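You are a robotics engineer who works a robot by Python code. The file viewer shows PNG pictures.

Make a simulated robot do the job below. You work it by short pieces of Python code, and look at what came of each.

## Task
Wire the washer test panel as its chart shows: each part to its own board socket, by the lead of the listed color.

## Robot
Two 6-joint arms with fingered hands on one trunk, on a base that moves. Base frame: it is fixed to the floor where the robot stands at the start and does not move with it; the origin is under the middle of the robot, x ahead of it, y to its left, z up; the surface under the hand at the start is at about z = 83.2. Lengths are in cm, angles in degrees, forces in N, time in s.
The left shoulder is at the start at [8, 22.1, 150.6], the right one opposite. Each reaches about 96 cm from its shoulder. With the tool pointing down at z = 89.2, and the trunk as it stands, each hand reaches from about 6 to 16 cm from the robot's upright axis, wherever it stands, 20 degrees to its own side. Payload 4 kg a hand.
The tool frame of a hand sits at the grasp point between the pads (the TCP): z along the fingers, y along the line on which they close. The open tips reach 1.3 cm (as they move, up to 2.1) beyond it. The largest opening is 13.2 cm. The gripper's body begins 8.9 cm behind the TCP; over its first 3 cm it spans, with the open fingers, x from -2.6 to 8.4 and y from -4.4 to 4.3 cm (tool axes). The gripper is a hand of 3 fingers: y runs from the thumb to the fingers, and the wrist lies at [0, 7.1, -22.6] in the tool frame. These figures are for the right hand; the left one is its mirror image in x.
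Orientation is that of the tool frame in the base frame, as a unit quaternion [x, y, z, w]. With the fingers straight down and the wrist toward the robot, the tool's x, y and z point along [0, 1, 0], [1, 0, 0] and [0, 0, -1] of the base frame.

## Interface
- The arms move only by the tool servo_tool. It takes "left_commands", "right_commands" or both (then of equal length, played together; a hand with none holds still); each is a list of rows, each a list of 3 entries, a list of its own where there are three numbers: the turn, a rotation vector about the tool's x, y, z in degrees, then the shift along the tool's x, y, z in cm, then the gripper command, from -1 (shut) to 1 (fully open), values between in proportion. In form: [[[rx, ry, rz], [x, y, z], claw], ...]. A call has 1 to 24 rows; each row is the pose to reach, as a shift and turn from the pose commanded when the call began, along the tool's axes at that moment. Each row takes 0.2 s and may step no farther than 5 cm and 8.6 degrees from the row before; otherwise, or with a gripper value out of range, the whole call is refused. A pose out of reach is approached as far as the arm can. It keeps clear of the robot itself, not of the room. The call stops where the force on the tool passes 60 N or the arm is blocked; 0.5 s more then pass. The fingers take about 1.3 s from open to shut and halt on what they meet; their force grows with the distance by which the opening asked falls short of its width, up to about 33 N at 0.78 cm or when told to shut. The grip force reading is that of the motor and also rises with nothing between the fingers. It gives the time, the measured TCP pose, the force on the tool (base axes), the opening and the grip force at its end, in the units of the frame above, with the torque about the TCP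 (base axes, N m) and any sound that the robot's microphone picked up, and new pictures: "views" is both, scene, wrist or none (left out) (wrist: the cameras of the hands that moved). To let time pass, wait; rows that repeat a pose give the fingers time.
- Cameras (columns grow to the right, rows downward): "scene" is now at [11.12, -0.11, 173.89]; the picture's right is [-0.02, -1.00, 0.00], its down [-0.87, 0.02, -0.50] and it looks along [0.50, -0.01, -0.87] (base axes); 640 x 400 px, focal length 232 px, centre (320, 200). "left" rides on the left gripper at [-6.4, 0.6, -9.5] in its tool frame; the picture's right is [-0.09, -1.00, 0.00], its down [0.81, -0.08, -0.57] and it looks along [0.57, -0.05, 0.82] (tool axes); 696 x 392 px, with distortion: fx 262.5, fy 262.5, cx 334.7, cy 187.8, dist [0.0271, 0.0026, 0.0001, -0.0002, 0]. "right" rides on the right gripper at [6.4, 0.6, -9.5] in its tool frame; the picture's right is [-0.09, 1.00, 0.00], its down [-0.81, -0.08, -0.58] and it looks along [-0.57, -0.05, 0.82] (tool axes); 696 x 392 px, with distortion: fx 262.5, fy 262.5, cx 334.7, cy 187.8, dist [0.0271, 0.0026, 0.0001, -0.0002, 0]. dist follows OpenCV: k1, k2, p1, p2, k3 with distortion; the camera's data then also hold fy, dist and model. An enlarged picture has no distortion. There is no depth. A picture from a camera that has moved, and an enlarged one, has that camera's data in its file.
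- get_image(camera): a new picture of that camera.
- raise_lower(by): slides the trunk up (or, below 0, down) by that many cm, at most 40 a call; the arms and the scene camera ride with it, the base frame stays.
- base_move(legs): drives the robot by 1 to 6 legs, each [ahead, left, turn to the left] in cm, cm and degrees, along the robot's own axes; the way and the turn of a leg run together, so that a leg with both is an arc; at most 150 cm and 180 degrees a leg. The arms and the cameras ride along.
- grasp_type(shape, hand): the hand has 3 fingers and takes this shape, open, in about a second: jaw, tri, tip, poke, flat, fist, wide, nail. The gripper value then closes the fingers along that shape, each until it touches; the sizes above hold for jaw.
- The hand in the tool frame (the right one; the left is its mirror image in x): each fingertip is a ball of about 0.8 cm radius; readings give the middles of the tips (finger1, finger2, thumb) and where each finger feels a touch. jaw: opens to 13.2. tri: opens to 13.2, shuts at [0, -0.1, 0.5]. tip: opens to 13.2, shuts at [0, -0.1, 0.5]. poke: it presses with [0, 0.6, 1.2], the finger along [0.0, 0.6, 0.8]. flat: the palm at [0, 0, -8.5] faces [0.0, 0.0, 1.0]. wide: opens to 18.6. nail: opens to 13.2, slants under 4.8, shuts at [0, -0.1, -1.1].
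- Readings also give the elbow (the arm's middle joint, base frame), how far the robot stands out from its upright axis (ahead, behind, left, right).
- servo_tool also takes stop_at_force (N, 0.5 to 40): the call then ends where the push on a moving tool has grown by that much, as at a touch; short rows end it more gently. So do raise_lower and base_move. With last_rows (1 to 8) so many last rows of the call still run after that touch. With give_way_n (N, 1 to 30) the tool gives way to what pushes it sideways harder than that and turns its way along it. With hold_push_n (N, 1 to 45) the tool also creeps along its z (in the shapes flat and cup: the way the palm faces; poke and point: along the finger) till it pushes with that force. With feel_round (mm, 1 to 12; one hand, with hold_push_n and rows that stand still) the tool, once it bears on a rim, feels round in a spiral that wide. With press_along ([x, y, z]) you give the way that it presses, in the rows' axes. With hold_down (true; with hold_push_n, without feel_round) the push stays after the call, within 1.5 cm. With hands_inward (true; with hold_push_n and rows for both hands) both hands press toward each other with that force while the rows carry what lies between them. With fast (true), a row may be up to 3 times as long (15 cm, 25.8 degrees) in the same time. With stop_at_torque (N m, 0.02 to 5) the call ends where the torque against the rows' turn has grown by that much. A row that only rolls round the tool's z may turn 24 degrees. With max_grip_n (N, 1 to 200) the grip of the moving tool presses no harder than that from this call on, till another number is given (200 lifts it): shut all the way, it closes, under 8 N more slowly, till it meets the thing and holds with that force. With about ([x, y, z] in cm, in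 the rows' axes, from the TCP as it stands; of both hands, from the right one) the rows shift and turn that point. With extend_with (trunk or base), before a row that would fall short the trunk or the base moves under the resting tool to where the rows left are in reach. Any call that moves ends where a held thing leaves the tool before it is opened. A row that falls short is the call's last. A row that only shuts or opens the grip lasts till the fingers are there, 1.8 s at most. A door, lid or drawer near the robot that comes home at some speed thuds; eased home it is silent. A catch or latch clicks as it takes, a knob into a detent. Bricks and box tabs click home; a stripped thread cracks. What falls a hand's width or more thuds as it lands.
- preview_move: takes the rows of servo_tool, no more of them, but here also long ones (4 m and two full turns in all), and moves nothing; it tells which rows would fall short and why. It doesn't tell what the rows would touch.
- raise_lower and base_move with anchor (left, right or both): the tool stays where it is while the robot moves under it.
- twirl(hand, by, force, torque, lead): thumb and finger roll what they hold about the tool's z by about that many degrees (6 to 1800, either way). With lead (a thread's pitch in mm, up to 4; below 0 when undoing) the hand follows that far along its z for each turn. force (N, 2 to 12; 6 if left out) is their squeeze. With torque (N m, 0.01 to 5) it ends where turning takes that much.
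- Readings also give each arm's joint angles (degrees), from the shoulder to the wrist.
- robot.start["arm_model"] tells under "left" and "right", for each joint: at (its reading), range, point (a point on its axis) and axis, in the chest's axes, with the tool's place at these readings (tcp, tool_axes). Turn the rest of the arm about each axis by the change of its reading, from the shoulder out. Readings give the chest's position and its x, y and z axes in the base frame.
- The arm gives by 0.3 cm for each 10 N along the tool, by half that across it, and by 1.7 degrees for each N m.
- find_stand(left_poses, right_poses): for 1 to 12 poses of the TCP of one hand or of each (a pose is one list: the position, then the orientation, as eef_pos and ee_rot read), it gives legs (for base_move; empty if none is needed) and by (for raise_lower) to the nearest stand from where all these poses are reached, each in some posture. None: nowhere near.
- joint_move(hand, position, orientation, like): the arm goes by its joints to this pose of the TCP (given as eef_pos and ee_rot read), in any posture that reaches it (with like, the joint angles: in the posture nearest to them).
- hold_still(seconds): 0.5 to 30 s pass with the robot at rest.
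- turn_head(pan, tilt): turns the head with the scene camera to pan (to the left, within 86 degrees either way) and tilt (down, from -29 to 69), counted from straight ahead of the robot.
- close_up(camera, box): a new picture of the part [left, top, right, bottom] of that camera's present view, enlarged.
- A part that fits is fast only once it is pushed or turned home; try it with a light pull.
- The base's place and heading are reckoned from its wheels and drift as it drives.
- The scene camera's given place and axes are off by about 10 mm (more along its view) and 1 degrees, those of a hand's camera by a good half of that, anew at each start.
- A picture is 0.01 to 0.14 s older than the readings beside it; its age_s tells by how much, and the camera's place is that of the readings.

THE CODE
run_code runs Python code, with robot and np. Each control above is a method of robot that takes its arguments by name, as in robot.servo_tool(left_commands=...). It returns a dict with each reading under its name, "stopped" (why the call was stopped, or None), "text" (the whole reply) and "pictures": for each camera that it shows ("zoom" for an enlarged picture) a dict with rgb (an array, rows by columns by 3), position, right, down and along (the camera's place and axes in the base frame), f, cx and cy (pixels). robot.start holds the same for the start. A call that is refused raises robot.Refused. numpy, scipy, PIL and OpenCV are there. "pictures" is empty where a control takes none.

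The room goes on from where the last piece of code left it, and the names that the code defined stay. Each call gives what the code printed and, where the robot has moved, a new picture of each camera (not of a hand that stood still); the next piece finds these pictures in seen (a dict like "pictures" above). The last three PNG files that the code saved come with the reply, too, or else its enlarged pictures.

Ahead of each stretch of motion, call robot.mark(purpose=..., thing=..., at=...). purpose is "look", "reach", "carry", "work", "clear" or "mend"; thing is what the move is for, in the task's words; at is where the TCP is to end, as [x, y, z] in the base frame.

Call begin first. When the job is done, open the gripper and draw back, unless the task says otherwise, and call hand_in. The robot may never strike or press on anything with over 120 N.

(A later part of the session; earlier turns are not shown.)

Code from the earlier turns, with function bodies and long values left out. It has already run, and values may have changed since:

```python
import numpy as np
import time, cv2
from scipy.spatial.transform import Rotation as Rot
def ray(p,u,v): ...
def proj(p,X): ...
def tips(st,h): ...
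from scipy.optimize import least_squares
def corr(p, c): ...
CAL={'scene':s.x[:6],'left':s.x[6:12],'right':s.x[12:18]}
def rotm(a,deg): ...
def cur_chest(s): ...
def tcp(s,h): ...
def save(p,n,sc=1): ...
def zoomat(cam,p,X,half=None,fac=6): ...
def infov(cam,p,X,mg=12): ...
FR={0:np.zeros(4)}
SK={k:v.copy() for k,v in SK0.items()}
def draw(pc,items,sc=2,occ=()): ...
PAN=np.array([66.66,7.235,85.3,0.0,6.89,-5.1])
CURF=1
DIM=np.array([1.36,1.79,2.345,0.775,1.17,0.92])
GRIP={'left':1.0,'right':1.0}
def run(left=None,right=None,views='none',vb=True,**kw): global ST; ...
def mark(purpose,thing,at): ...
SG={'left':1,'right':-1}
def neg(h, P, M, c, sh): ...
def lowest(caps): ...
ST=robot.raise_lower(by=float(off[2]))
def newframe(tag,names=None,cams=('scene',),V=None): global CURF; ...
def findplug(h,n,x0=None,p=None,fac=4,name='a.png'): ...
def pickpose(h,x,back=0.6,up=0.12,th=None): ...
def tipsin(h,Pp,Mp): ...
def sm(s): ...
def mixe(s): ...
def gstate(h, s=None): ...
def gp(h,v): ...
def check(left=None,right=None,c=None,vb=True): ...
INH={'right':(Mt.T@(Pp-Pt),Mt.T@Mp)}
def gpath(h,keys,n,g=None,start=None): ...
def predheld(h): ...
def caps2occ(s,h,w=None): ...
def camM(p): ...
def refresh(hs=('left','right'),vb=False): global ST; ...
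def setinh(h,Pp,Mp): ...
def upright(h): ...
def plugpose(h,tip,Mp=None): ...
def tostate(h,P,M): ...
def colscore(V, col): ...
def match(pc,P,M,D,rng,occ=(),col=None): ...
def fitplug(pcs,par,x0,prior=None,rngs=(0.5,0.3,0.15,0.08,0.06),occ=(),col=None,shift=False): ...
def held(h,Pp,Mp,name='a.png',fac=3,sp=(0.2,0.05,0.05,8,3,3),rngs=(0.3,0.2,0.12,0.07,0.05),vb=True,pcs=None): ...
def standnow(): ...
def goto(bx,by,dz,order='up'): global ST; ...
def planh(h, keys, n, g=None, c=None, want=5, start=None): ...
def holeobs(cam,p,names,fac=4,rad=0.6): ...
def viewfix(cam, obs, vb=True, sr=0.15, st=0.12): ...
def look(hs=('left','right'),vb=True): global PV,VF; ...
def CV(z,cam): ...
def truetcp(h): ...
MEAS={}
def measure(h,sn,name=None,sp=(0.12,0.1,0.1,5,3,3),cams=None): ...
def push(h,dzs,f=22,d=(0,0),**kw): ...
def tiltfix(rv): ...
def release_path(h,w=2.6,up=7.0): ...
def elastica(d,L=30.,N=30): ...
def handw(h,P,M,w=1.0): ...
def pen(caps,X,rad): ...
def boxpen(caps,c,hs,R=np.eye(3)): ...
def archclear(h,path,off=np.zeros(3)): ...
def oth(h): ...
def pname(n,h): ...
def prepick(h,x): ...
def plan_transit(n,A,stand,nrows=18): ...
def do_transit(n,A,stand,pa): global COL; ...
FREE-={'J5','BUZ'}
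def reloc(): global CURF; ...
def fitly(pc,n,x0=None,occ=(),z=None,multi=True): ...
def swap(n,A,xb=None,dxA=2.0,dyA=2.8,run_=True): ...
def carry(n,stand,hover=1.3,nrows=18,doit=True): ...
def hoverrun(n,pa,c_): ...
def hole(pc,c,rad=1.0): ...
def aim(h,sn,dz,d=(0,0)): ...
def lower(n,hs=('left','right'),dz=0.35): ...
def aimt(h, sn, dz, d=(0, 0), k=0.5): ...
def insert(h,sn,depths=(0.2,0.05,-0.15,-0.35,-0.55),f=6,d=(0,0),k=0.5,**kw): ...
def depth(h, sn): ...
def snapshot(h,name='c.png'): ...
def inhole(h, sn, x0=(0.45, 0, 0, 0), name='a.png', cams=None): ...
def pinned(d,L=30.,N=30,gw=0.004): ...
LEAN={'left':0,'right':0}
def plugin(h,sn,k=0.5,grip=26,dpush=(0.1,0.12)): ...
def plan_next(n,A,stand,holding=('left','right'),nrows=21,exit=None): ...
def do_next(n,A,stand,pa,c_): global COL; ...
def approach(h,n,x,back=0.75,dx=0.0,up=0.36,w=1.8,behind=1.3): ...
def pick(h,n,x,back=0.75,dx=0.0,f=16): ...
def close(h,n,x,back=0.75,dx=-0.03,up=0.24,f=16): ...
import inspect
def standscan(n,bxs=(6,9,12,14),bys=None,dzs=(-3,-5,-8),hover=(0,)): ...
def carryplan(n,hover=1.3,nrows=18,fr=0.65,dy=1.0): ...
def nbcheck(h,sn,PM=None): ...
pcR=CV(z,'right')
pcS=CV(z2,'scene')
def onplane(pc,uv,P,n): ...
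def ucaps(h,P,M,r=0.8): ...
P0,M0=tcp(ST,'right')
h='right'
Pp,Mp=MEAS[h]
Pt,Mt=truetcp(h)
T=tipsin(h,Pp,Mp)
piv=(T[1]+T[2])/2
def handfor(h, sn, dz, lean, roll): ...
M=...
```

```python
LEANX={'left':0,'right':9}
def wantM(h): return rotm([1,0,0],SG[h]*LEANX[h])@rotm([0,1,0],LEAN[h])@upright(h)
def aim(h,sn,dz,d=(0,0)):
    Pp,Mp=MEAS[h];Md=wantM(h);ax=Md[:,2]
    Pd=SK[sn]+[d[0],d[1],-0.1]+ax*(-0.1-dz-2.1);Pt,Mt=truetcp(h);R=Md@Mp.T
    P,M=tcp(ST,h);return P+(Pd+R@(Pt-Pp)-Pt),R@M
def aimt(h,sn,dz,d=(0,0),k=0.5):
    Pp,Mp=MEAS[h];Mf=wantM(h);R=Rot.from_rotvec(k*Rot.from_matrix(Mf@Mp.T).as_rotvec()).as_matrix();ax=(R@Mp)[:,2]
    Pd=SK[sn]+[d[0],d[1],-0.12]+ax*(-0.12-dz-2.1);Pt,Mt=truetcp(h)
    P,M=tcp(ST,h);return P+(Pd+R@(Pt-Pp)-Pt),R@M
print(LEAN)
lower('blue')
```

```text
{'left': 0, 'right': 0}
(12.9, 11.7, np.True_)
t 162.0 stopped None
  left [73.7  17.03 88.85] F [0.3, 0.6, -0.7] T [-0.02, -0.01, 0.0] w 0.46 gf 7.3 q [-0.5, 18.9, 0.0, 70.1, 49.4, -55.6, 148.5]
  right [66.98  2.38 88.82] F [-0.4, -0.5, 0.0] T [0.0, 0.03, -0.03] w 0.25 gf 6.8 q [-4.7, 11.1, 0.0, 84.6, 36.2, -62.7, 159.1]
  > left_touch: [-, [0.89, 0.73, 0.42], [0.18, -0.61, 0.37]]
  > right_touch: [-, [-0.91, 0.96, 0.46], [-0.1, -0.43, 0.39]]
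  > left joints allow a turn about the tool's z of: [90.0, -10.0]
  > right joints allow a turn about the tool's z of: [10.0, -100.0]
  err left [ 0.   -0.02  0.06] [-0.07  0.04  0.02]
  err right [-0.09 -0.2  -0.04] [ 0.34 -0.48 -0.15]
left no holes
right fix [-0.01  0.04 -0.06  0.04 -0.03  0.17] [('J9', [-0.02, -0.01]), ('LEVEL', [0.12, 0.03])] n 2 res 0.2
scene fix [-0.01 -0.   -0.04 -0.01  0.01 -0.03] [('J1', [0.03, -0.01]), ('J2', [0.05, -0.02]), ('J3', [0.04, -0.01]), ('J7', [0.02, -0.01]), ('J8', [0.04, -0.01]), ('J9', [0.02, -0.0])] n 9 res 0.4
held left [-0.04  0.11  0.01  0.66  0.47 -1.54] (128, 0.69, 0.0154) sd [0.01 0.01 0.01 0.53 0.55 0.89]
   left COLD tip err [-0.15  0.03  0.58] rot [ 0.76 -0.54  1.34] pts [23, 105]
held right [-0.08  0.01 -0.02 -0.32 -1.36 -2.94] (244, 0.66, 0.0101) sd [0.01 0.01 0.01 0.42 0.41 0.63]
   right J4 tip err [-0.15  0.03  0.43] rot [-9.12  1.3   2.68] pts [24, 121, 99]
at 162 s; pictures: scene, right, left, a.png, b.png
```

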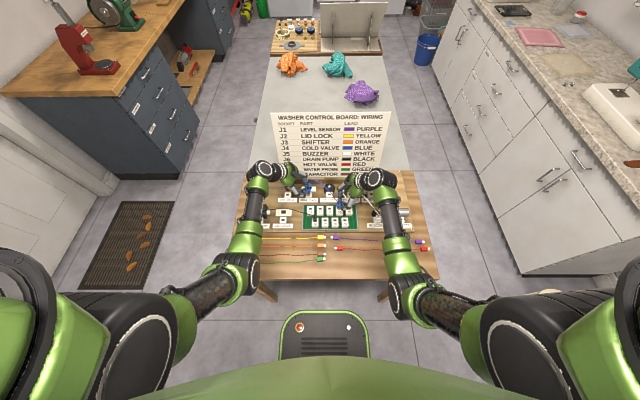

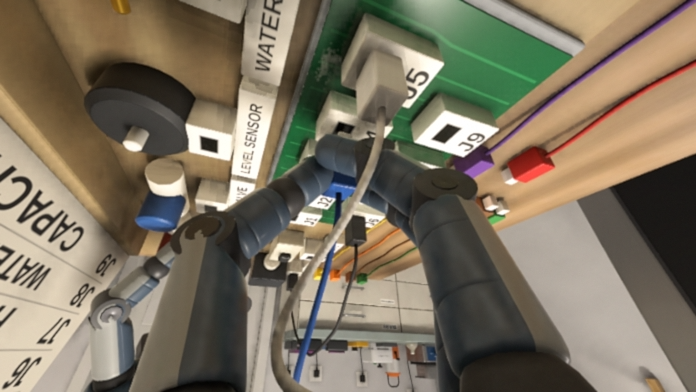

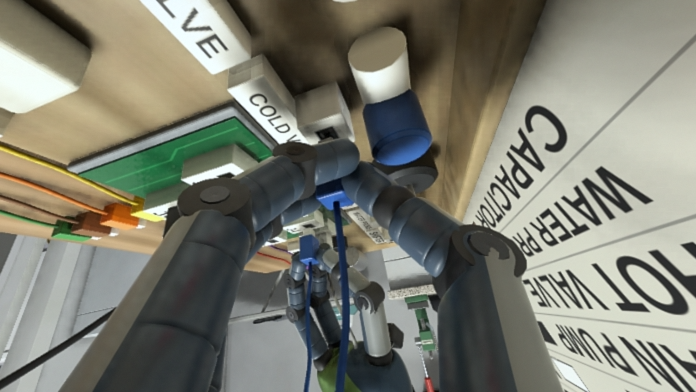

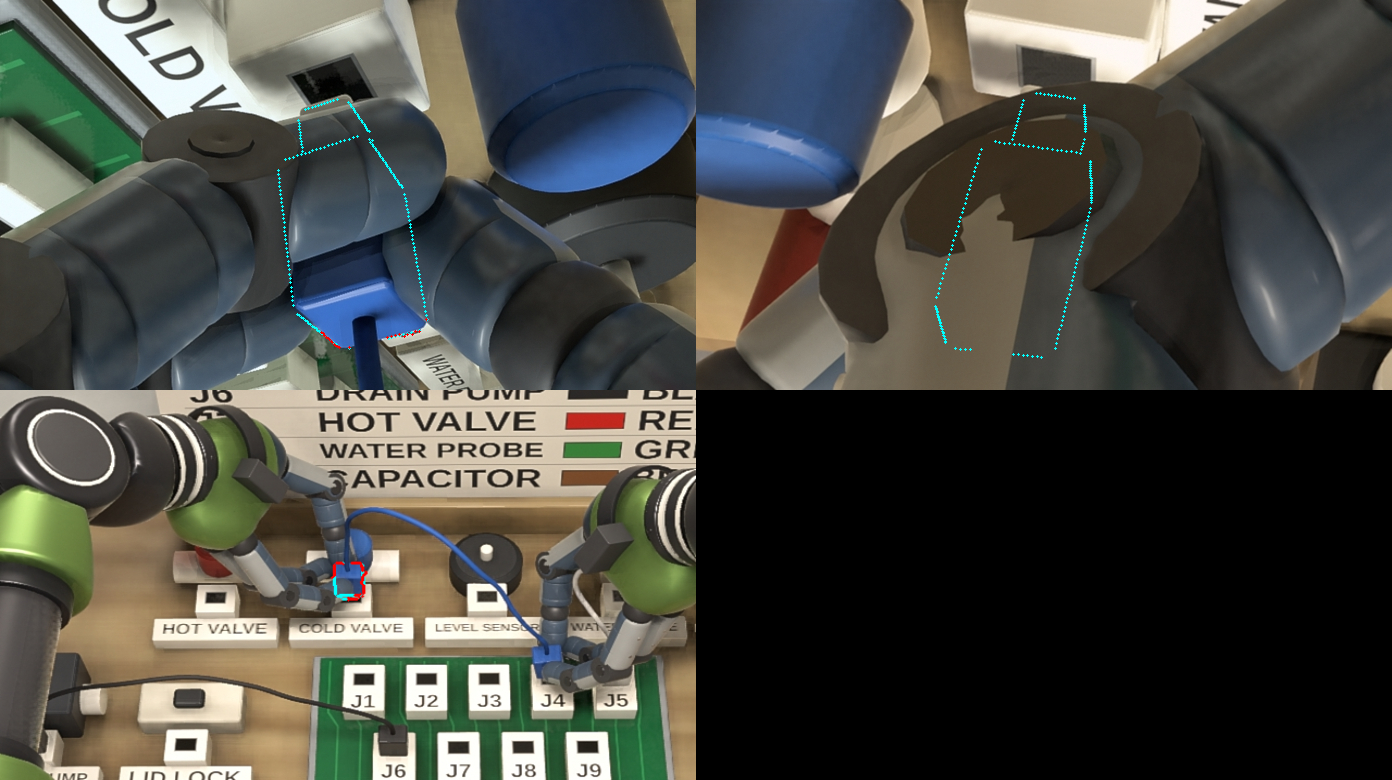

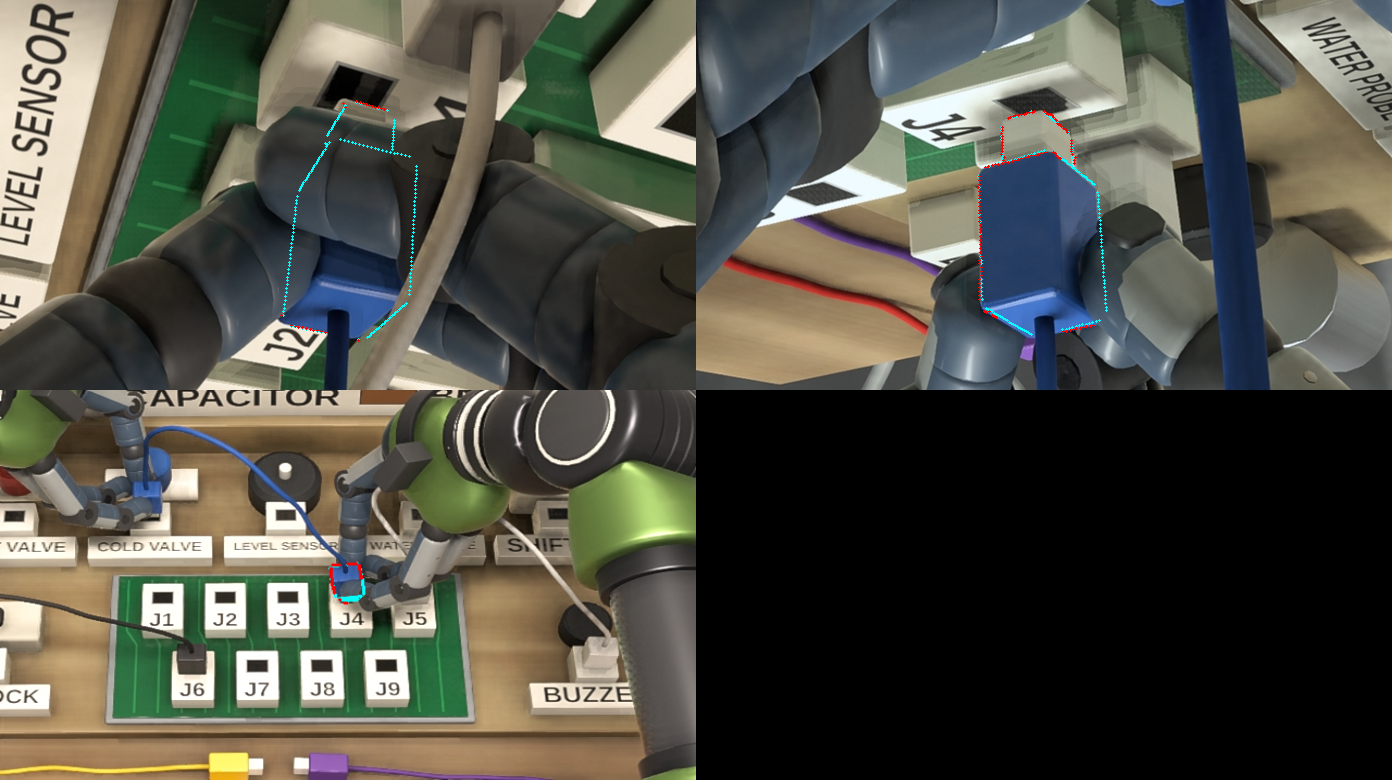

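```python
def holeov(cam,sn,fac=8,items=(),sc=1):
    pc=CV(zoomat(cam,PV[cam],SK[sn]+[0,0,0.3],fac=fac),cam);pc=dict(pc);pc['rgb']=(255*(pc['rgb']/255.)**0.7).astype(np.uint8)
    im=draw(pc,list(items),sc,());X=SK[sn]+np.array([[a*HS[0],b*HS[1],0] for a,b in((-1,-1),(1,-1),(1,1),(-1,1))])
    for u,v in proj(pc,X)*sc: cv2.circle(im,(int(u),int(v)),2,(255,0,255),-1)
    return cv2.resize(im,(696,390))
HS=(0.46,0.66)
ims=[holeov('left','COLD',8,[(*MEAS['left'],DIM)]),holeov('right','COLD',12,[(*MEAS['left'],DIM)]),holeov('right','J4',8,[(*MEAS['right'],DIM)]),holeov('left','J4',12,[(*MEAS['right'],DIM)])]
save(np.concatenate([np.concatenate(ims[:2],1),np.concatenate(ims[2:],1)],0),'a.png')
```

```text
at 162 s; pictures: a.png
```

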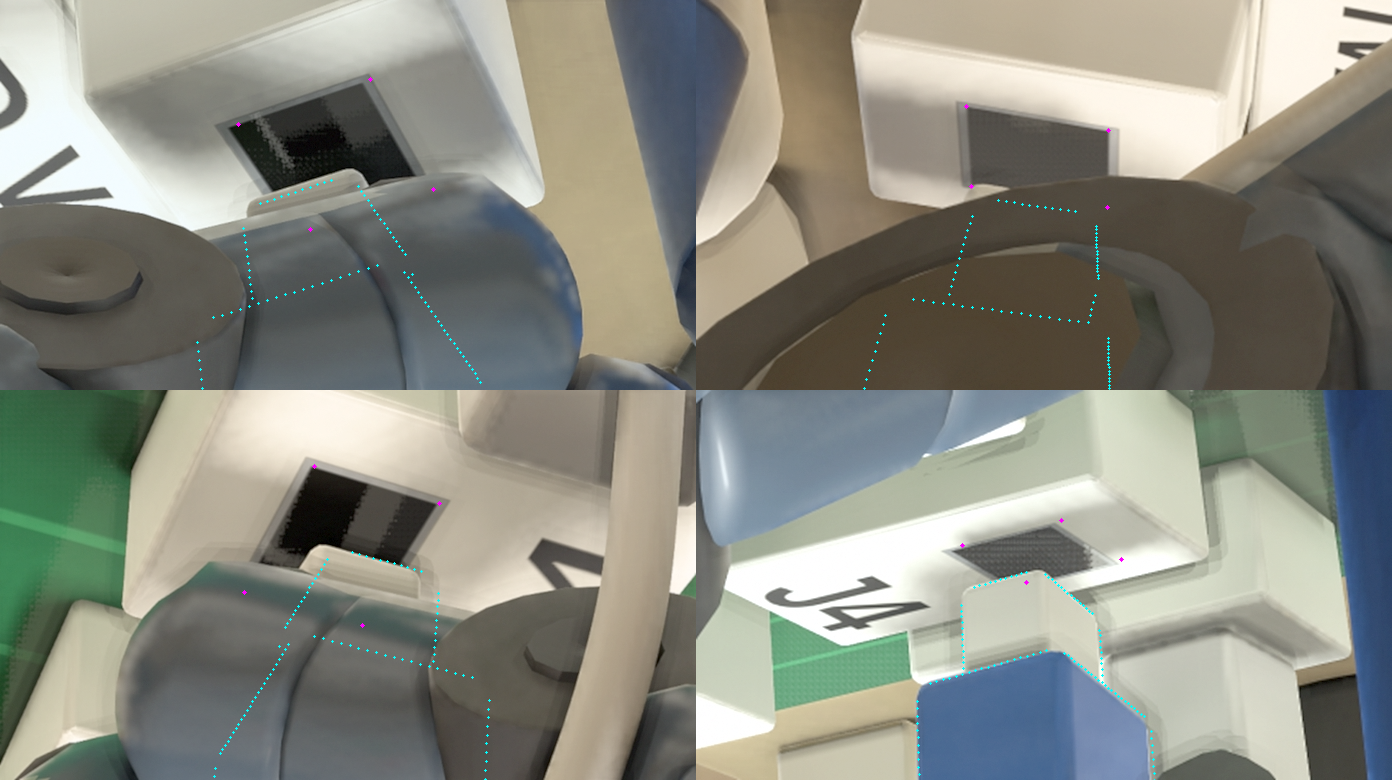

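```python
from scipy.ndimage import map_coordinates
def holeedges(cam,z,n,x,rng):
    pc=corr(z,CAL[cam]+x);g=z['rgb'].astype(float).mean(2);out=[];c=SK[n];Rz=rotm([0,0,1],PAN[3]+FR[CURF][2])
    for ax,s in((0,1),(0,-1),(1,1),(1,-1)):
        nv=np.zeros(3);nv[ax]=s;nv=Rz@nv;tv=np.zeros(3);tv[1-ax]=1;tv=Rz@tv
        for t in np.linspace(-0.8,0.8,9):
            X=c+nv*HS[ax]+tv*t*HS[1-ax];ds=np.arange(-rng-0.1,rng+0.2,0.01);uv=proj(pc,X+ds[:,None]*nv)
            if (uv<2).any() or (uv[:,0]>g.shape[1]-3).any() or (uv[:,1]>g.shape[0]-3).any(): continue
            pr=map_coordinates(g,[uv[:,1],uv[:,0]],order=1);lo=np.median(pr[:8]);hi=np.percentile(pr[-25:],80)
            if hi<110 or lo>0.5*hi or pr[-5:].mean()<0.7*hi: continue
            lev=lo+0.33*(hi-lo);i=np.argmax(pr>lev)
            if i<8 or i>len(ds)-16 or (pr[i+2:]<lev).any(): continue
            f=(lev-pr[i-1])/(pr[i]-pr[i-1]);p=uv[i-1]+f*(uv[i]-uv[i-1]);e=proj(pc,X+tv*0.1)-proj(pc,X);n2=np.array([-e[1],e[0]])/np.linalg.norm(e)
            out.append((X,p,n2,(X-pc['position'])@pc['along']))
    return out
def edgefix(cam,x0,vb=True,names=None):
    p=PV[cam];ns=[n for n in (names or FREE) if np.linalg.norm(SK[n]-p['position'])<26 and infov(cam,p,SK[n],5)]
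    zs={n:zoomat(cam,p,SK[n],fac=6) for n in ns};x=np.array(x0,float)
    for rng in(0.22,0.12,0.08):
        ob={n:holeedges(cam,zs[n],n,x,rng) for n in ns};ob={n:o for n,o in ob.items() if len(o)>=5}
        if not ob: return x0
        A={n:[np.array([a[k] for a in o]) for k in range(4)] for n,o in ob.items()}
        def res(y,raw=False):
            r=[]
            for n,(X,pp,n2,d) in A.items():
                pc=corr(zs[n],CAL[cam]+y);e=((proj(pc,X)-pp)*n2).sum(1)*d/pc['f']
                r.append(e if raw else np.sign(e)*2*np.sqrt(np.log1p((e/(0.012+0.0004*d)/2)**2))*0.5)
            return np.concatenate(r+([] if raw else [y[:3]/0.15,y[3:]/0.12]))
        x=least_squares(res,x).x
    if vb: print(cam,'edgefix',x,{n:len(o) for n,o in ob.items()},'med',round(float(np.median(np.abs(res(x,True)))),3))
    return x
_look=look
def look(hs=('left','right'),vb=True,extra=()):
    _look(hs,vb=False)
    for cam in('left','right'): VF[cam]=edgefix(cam,VF[cam],vb,names=list(FREE)+list(extra))
look()
for h,sn in(('left','COLD'),('right','J4')): measure(h,sn,sp=(0.1,0.1,0.1,3,1.5,1.5))
ims=[holeov('left','COLD',8,[(*MEAS['left'],DIM)]),holeov('right','COLD',12,[(*MEAS['left'],DIM)]),holeov('right','J4',8,[(*MEAS['right'],DIM)]),holeov('left','J4',12,[(*MEAS['right'],DIM)])]
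save(np.concatenate([np.concatenate(ims[:2],1),np.concatenate(ims[2:],1)],0),'c.png')
```

```text
left edgefix [ 0.01  0.05 -0.01  0.05 -0.04  0.1 ] {'J1': 13, 'COLD': 17} med 0.003
right edgefix [-0.02 -0.01 -0.07  0.07 -0.03  0.17] {'LEVEL': 36, 'J1': 13, 'J4': 20, 'COLD': 15, 'J9': 36} med 0.004
held left [ 0.02 -0.09 -0.02  0.59 -0.41  0.4 ] (121, 0.66, 0.011) sd [0.01 0.01 0.01 0.45 0.64 0.9 ]
   left COLD tip err [-0.11  0.05  0.54] rot [ 1.34 -0.14  1.  ] pts [23, 98]
held right [ 0.09 -0.01  0.02  0.44  0.97  0.2 ] (245, 0.83, 0.0093) sd [0.01 0.01 0.01 0.41 0.36 0.66]
   right J4 tip err [-0.03  0.06  0.4 ] rot [-8.64  0.29  2.51] pts [31, 123, 91]
at 162 s; pictures: a.png, b.png, c.png
```

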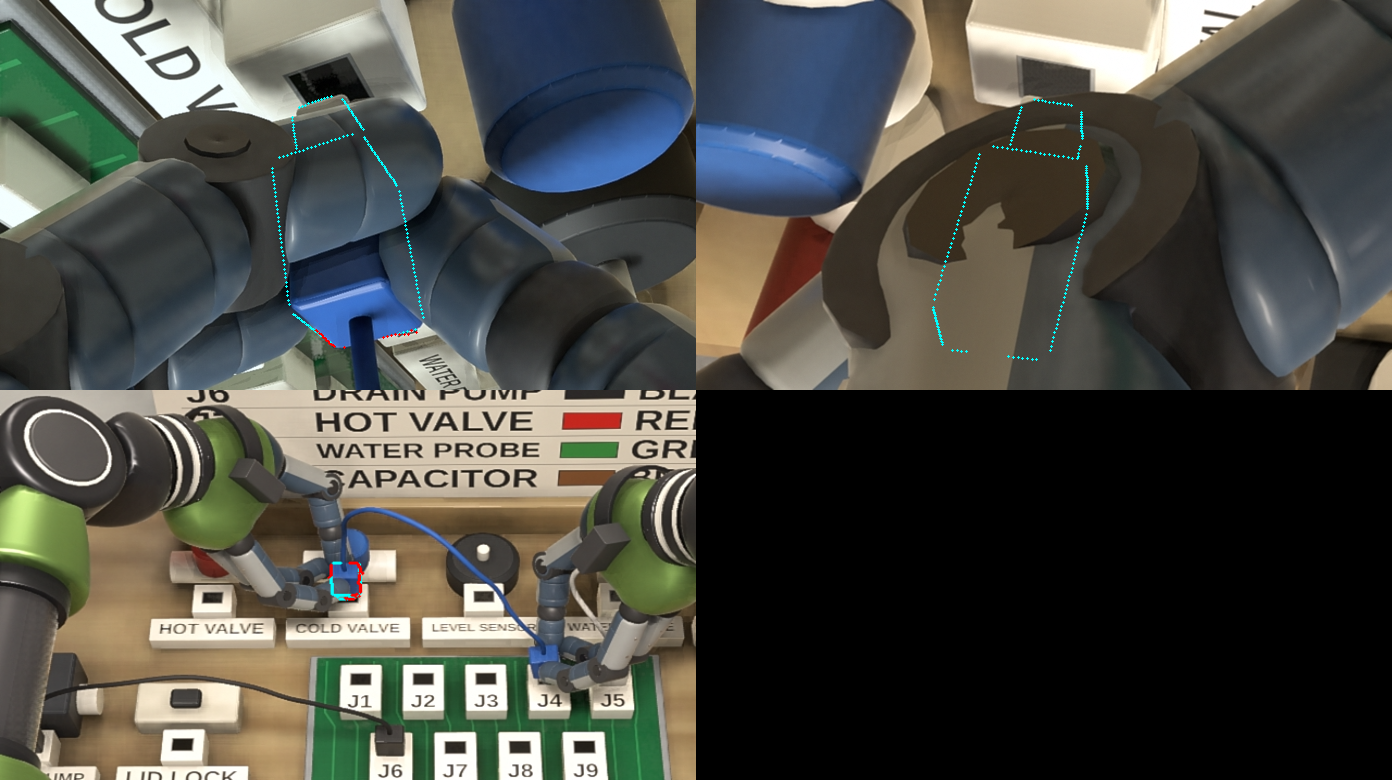

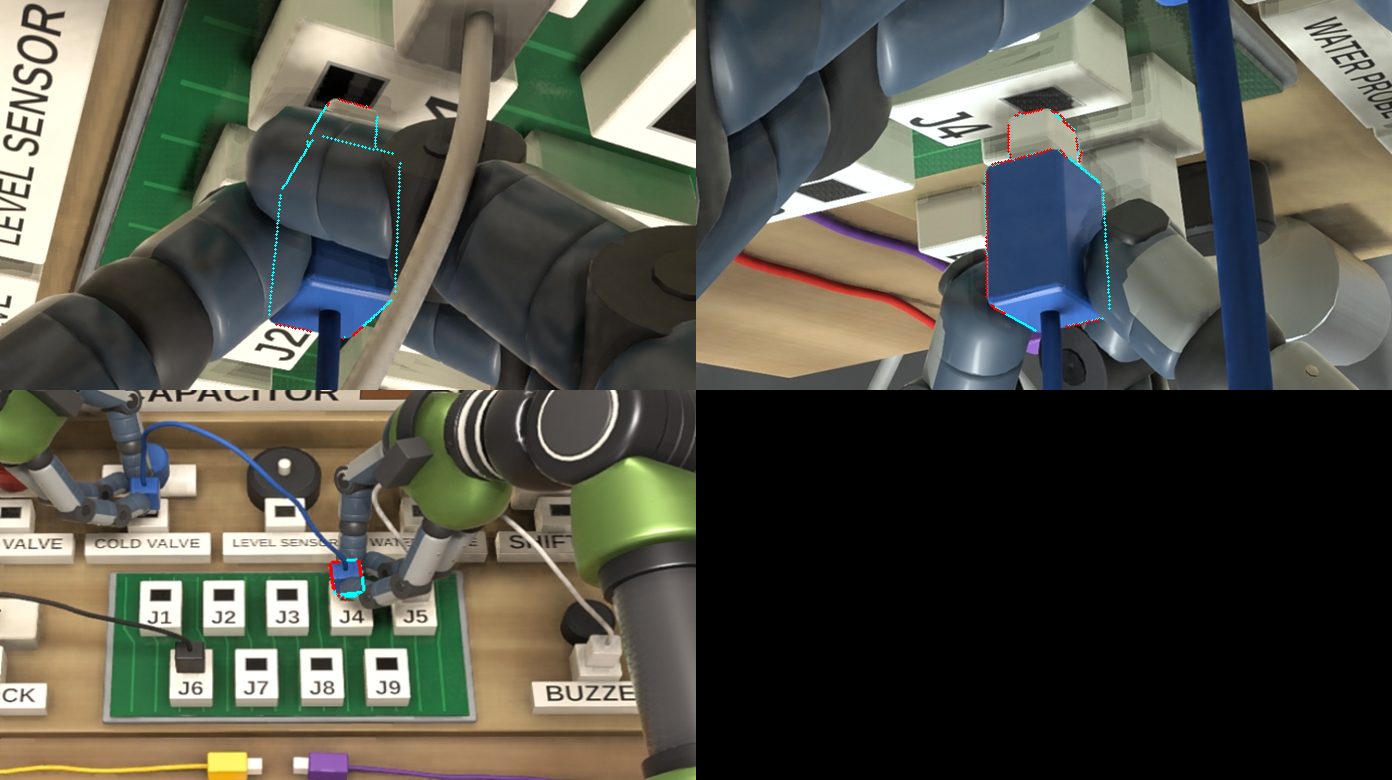

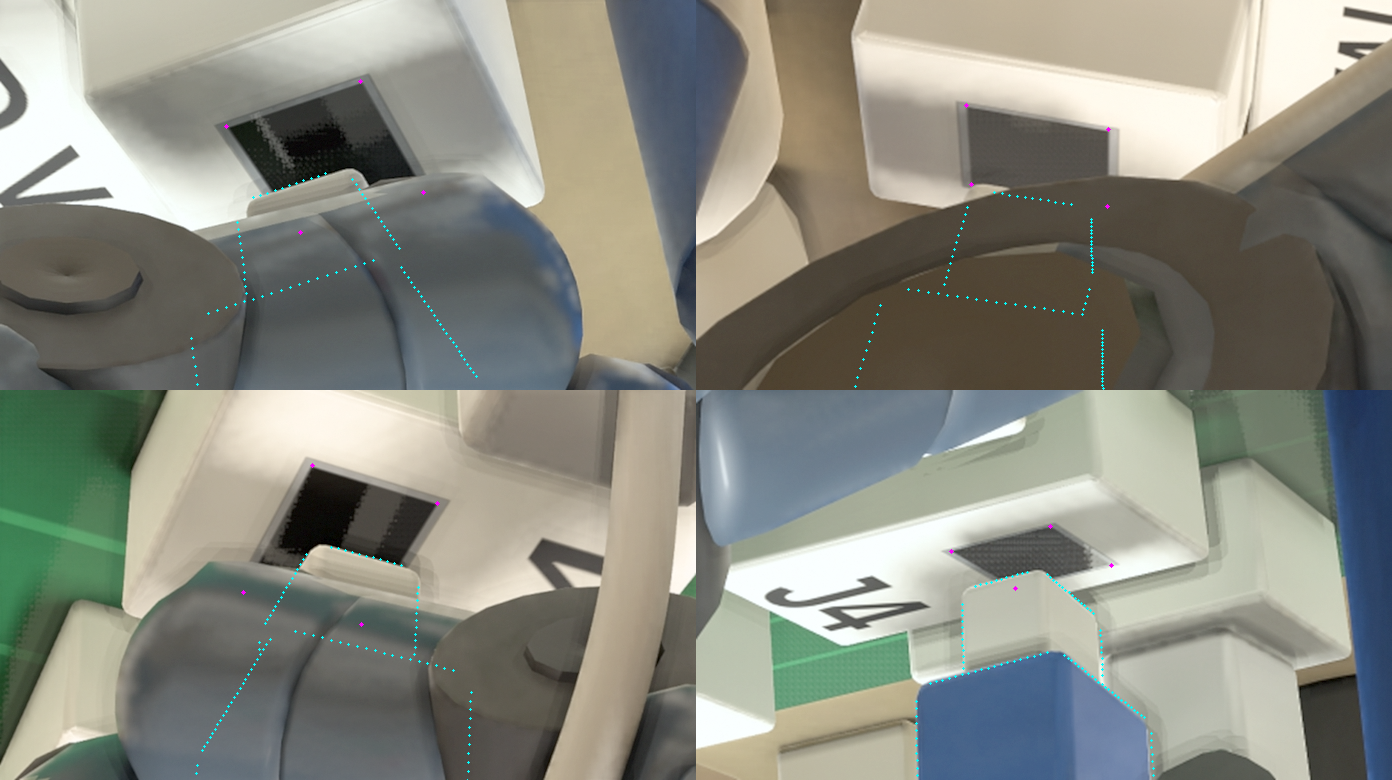

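```python
def nudge(h,d):
    Pp,Mp=MEAS[h];MEAS[h]=(Pp+np.array(d),Mp);Pt,Mt=truetcp(h);INH[h]=(Mt.T@(MEAS[h][0]-Pt),Mt.T@Mp)
nudge('left',[0.055,0,-0.05])
ok=plugin('left','COLD');print(ok)
```

```text
t 163.7 stopped None
  left [73.77 17.08 87.93] F [-0.5, 1.5, 2.6] T [-0.01, 0.04, 0.0] w 0.41 gf 15.0 q [-0.2, 19.7, 0.0, 67.1, 51.5, -54.9, 145.8]
  > left_touch: [-, [0.93, 0.46, 0.46], [0.0, -0.69, 0.31]]
  > right_touch: [-, [-0.92, 0.79, 0.48], [-0.15, -0.4, 0.44]]
  > left joints allow a turn about the tool's z of: [80.0, -10.0]
  err left [0.08 0.01 0.  ] [ 0.2  -0.02  0.06]
  by hand: tip [ 0.1   0.17 -0.36] rot [ 0.76 -0.08  0.59]
  push d [ 0.03 -0.24] 1.16
t 165.5 stopped None
  left [73.91 17.19 87.62] F [-2.7, 5.9, 19.8] T [-0.14, 0.07, -0.11] w 0.53 gf 26.3 q [-0.1, 20.4, 0.0, 65.1, 52.9, -54.1, 144.2]
  > left_touch: [-, [0.88, 0.59, 0.37], [-0.15, -0.66, 0.16]]
  > right_touch: [-, [-0.96, 0.9, 0.49], [-0.1, -0.41, 0.39]]
  > left joints allow a turn about the tool's z of: [70.0, -20.0]
  err left [0.11 0.26 0.73] [-0.49 -0.38 -0.04]
  by hand: tip [ 0.26  0.2  -0.66] rot [ 0.26 -0.29  0.52]
inhole COLD [ 0.27 -5.1   6.64  2.43  0.02 -0.01] (184, 0.66, 0.0089)
False
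at 166 s; pictures: scene, left, a.png
```

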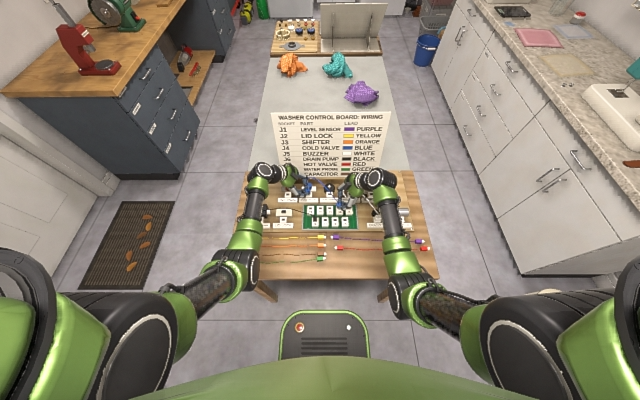

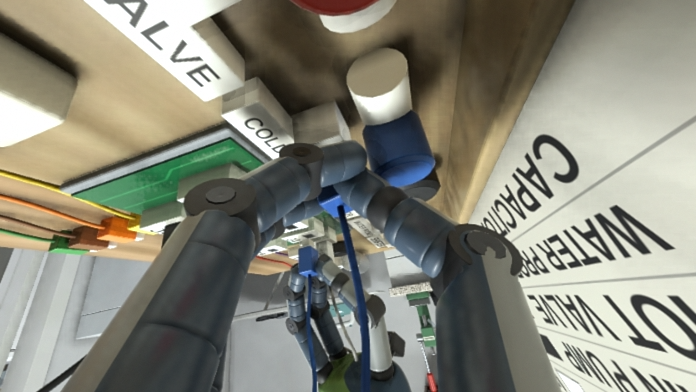

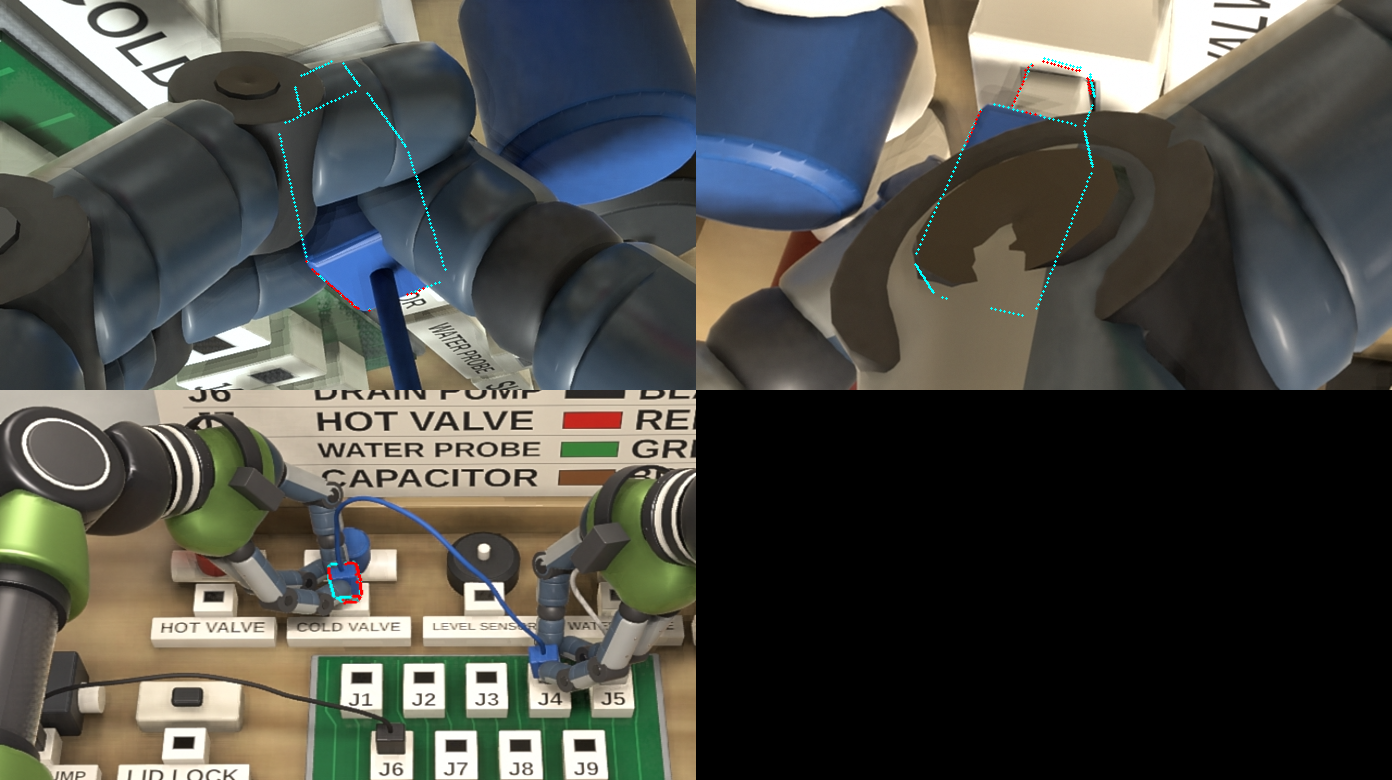

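```python
h='left';P,M=tcp(ST,h)
path=[(P+np.array([-0.24*s,-0.27*s,-z]),M,GRIP[h]) for s,z in((0.5,-0.05),(1,0.0),(1,0.12),(1,0.24))]
mark('work','blue lead',path[-1][0]);r=run(left=path,stop_at_force=7);look(vb=False);depth(h,'COLD');print(inhole(h,'COLD',(0.9 if 'snap' in r['text'] else 0.4,0,0,0))[0])
```

```text
t 166.5 stopped None
  left [73.8  16.96 87.53] F [0.1, 8.6, 20.4] T [-0.11, 0.03, -0.06] w 0.52 gf 26.6 q [-0.3, 20.0, 0.0, 65.5, 52.8, -53.8, 144.3]
  > left_touch: [-, [0.97, 0.6, 0.29], [-0.03, -0.78, 0.22]]
  > right_touch: [-, [-0.92, 0.92, 0.44], [-0.07, -0.35, 0.42]]
  > left joints allow a turn about the tool's z of: [70.0, -20.0]
  err left [0.06 0.02 0.08] [-0.06 -0.28  0.11]
  by hand: tip [ 0.21  0.09 -0.76] rot [ 0.39 -0.56  0.63]
inhole COLD [ 0.28 -5.41  4.91  1.79  0.02 -0.03] (198, 0.63, 0.0069)
[ 0.28 -5.41  4.91  1.79  0.02 -0.03]
at 167 s; pictures: scene, a.png
```

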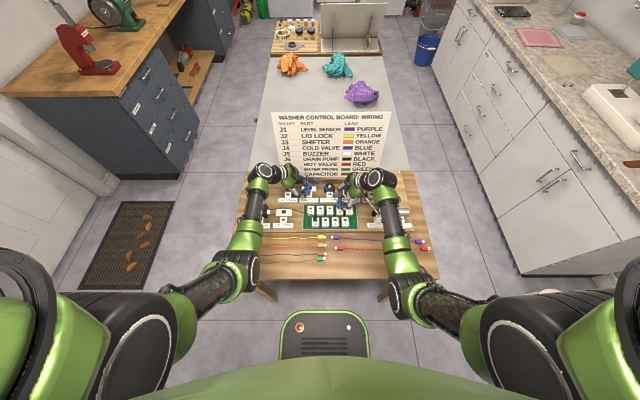

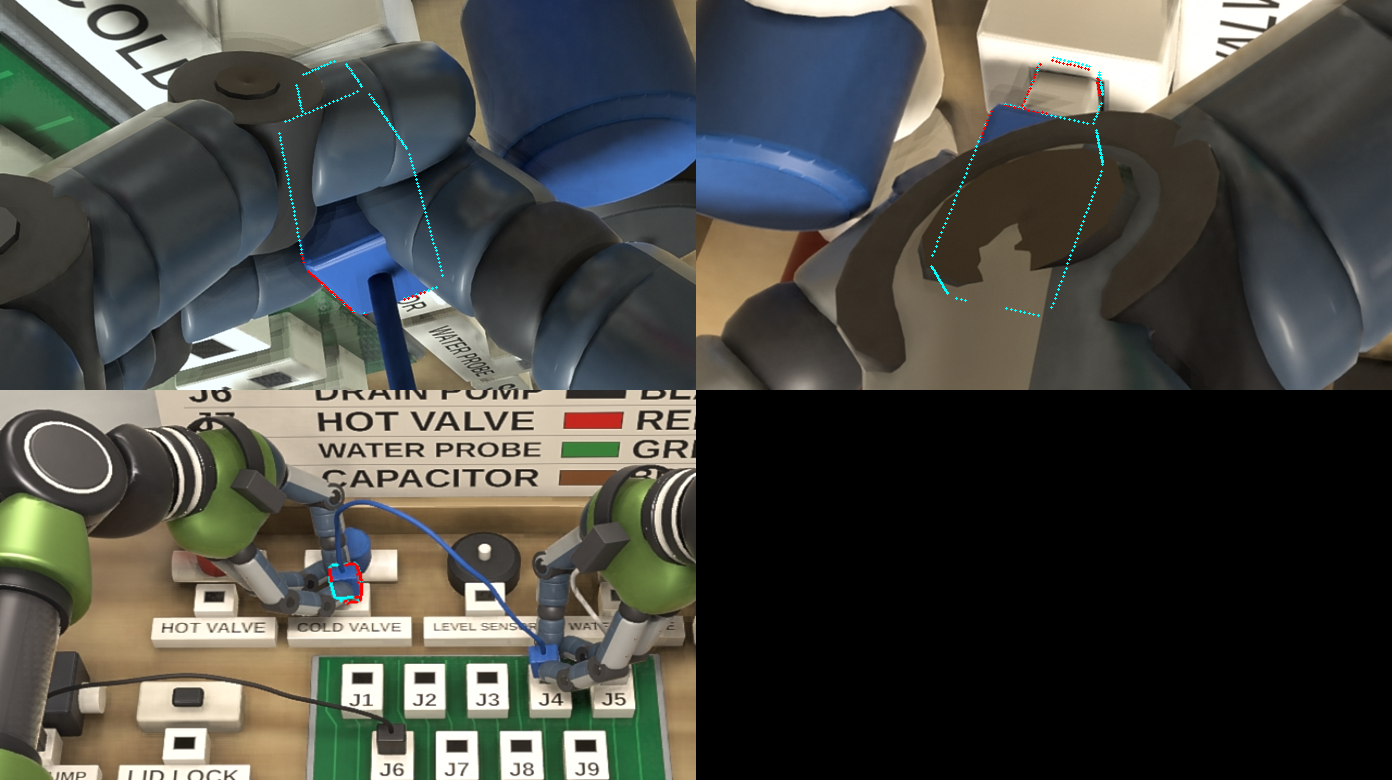

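```python
x,it=inhole('left','COLD',(0.3,-5,5,1))
a=holeov('right','COLD',14,[it]);b=holeov('right','COLD',14,[])
def zb(cam,X,fac,g=0.7): return cv2.resize((255*(zoomat(cam,PV[cam],X,fac=fac)['rgb']/255.)**g).astype(np.uint8),(696,390))
c=zb('scene',SK['COLD']+[0,0,1.2],22);d=zb('left',SK['COLD']+[1.5,0,1.5],6)
save(np.concatenate([np.concatenate([a,b],1),np.concatenate([c,d],1)],0),'b.png')
print(tipsin('left',*it[:2]));print(ST['text'])
```

```text
inhole COLD [ 0.28 -5.51  4.99  1.9   0.02 -0.03] (200, 0.62, 0.0078)
[[ 1.38 -1.49  0.01]
 [-1.08 -0.29 -0.4 ]
 [ 1.15 -0.45 -0.52]]
t: 166.5
left_eef_pos: [73.8, 16.96, 87.53]
left_ee_rot: [-0.506, 0.82, -0.216, -0.156]
left_contact_force: [0.1, 8.6, 20.4]
left_ft_torque: [-0.11, 0.03, -0.06]
left_gripper_width: 0.52
left_gripper_force: 26.6
left_shape: tip
left_fingertips: [[-1.17, -0.54, 0.17], [1.16, 0.97, 0.25], [-0.04, -0.92, 0.13]]
left_touch: [-, [0.97, 0.6, 0.29], [-0.03, -0.78, 0.22]]
left_joint angles: [-0.3, 20.0, 0.0, 65.5, 52.8, -53.8, 144.3]
left_elbow: [34.39, 31.4, 111.87]
right_eef_pos: [66.93, 2.48, 88.83]
right_ee_rot: [0.834, -0.515, -0.153, -0.127]
right_contact_force: [0.3, 0.4, -0.1]
right_ft_torque: [0.04, 0.04, 0.01]
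right_gripper_width: 0.25
right_gripper_force: 6.8
right_shape: tip
right_fingertips: [[1.16, -0.08, 0.49], [-1.23, 1.37, 0.61], [-0.03, -0.96, 0.35]]
right_touch: [-, [-0.92, 0.92, 0.44], [-0.07, -0.35, 0.42]]
right_joint angles: [-4.7, 11.2, 0.0, 84.2, 36.2, -62.6, 159.0]
right_elbow: [28.56, -11.76, 109.87]
left joints allow a turn about the tool's z of: [70.0, -20.0]
trunk travel left (down, up): [-71.2, 12.8]
robot x, y, heading: [9.67, 9.48, -0.1]
stands out: [69.6, 29.0, 29.4, 29.7]
chest position: [10.15, 9.72, 145.91]
chest axes: [[1.0, -0.001, -0.0006], [0.001, 1.0, -0.001], [0.0006, 0.001, 1.0]]
head pan, tilt: [-1.1, 59.8]
at 167 s; pictures: a.png, b.png
```

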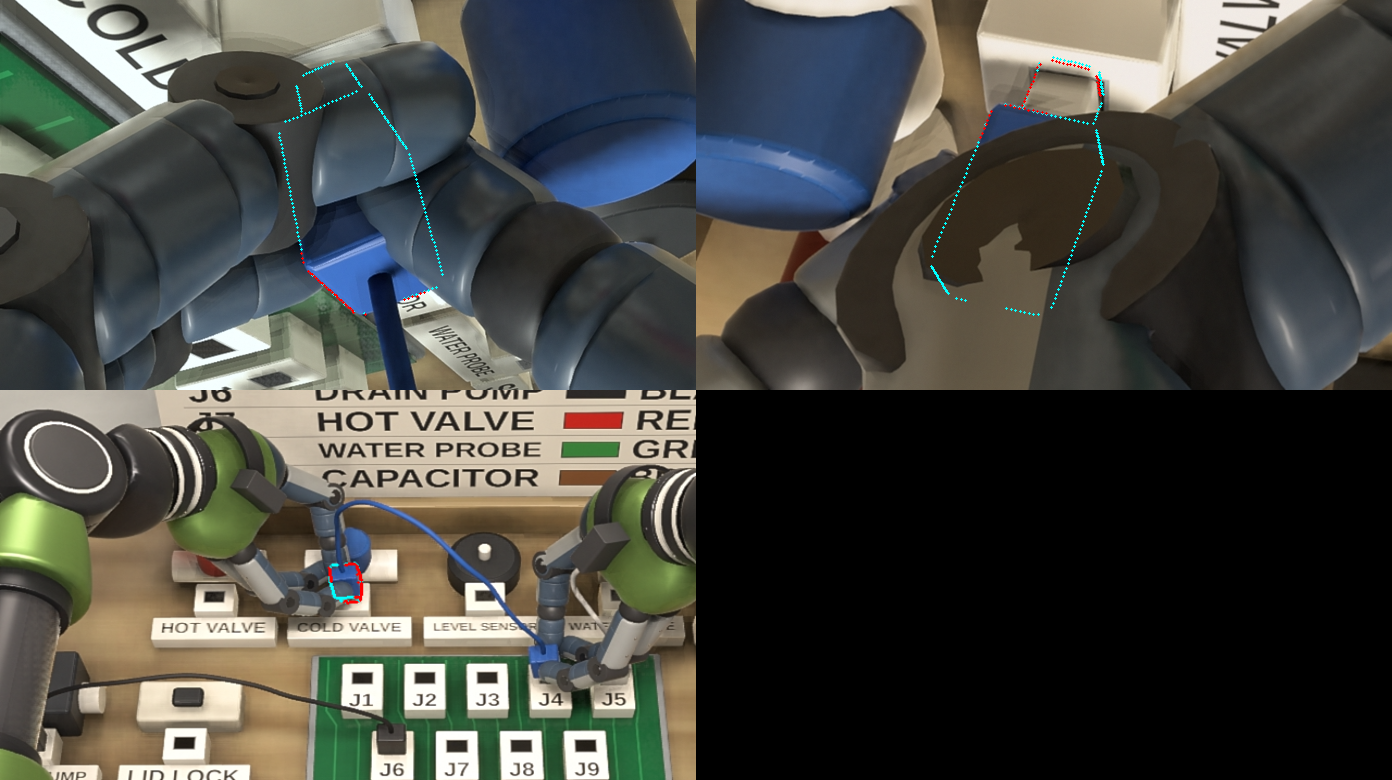

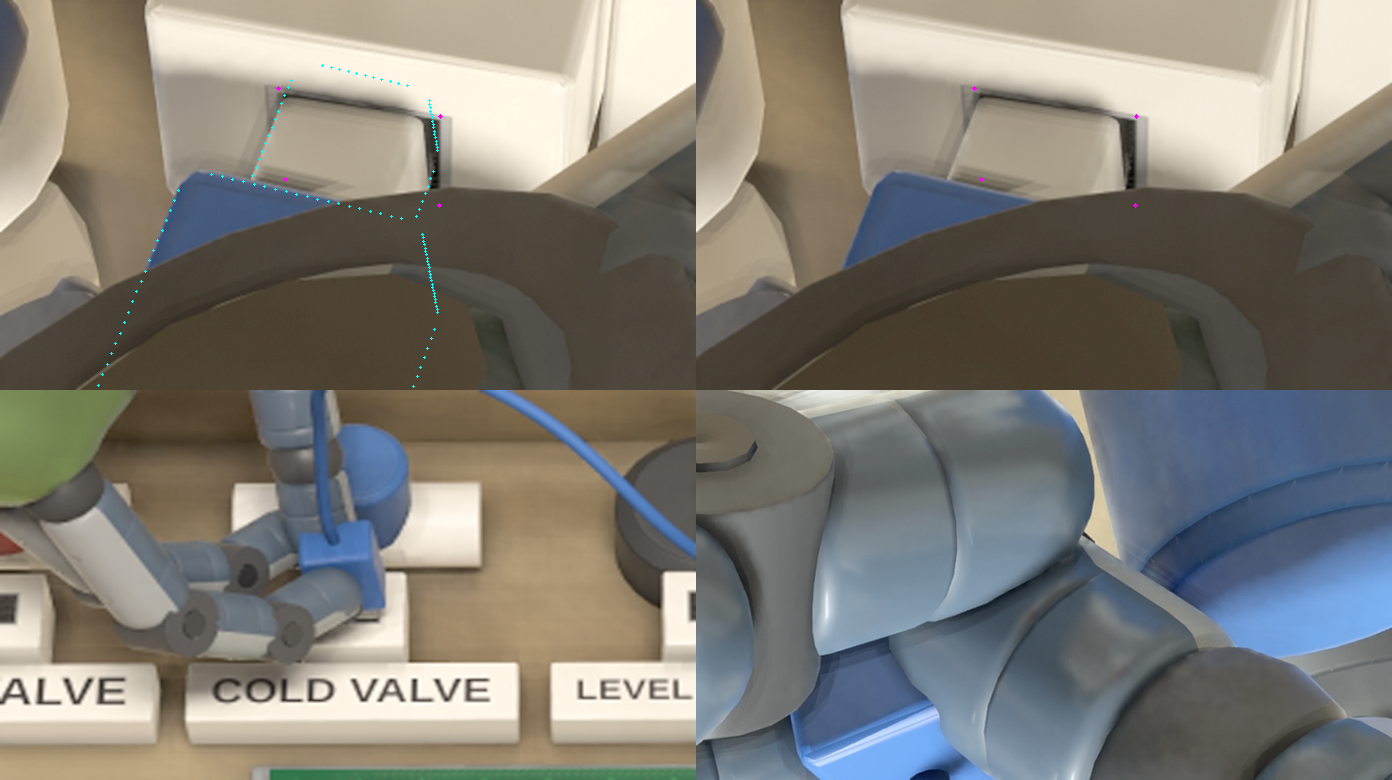

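```python
h='left';P,M=tcp(ST,h)
path=[(P+np.array([-0.06*s,0.03*s,0.8*s]),M,GRIP[h]) for s in(0.5,1)]
mark('mend','blue lead',path[-1][0]);r=run(left=path);look(vb=False);depth(h,'COLD');x,it=inhole(h,'COLD',(0.28,-2,2,1));print(tipsin(h,*it[:2]))
```

```text
t 167.5 stopped None
  left [73.72 16.92 87.73] F [3.6, 6.1, 9.0] T [0.02, 0.01, -0.01] w 0.43 gf 25.4 q [-0.4, 19.4, 0.0, 67.0, 51.9, -54.1, 145.3]
  > left_touch: [-, [0.89, 0.61, 0.26], [0.02, -0.69, 0.34]]
  > right_touch: [-, [-0.89, 0.93, 0.49], [-0.03, -0.33, 0.41]]
  > left joints allow a turn about the tool's z of: [70.0, -10.0]
  err left [-0.17 -0.17 -0.71] [ 0.13  0.15 -0.15]
  by hand: tip [ 0.07 -0.07 -0.64] rot [ 0.75 -0.46  0.59]
inhole COLD [ 0.26 -1.08  1.5   1.4   0.02  0.  ] (180, 0.54, 0.0163)
[[ 1.31 -1.46  0.13]
 [-1.2  -0.11 -0.39]
 [ 1.11 -0.46 -0.48]]
at 168 s; pictures: scene, a.png
```

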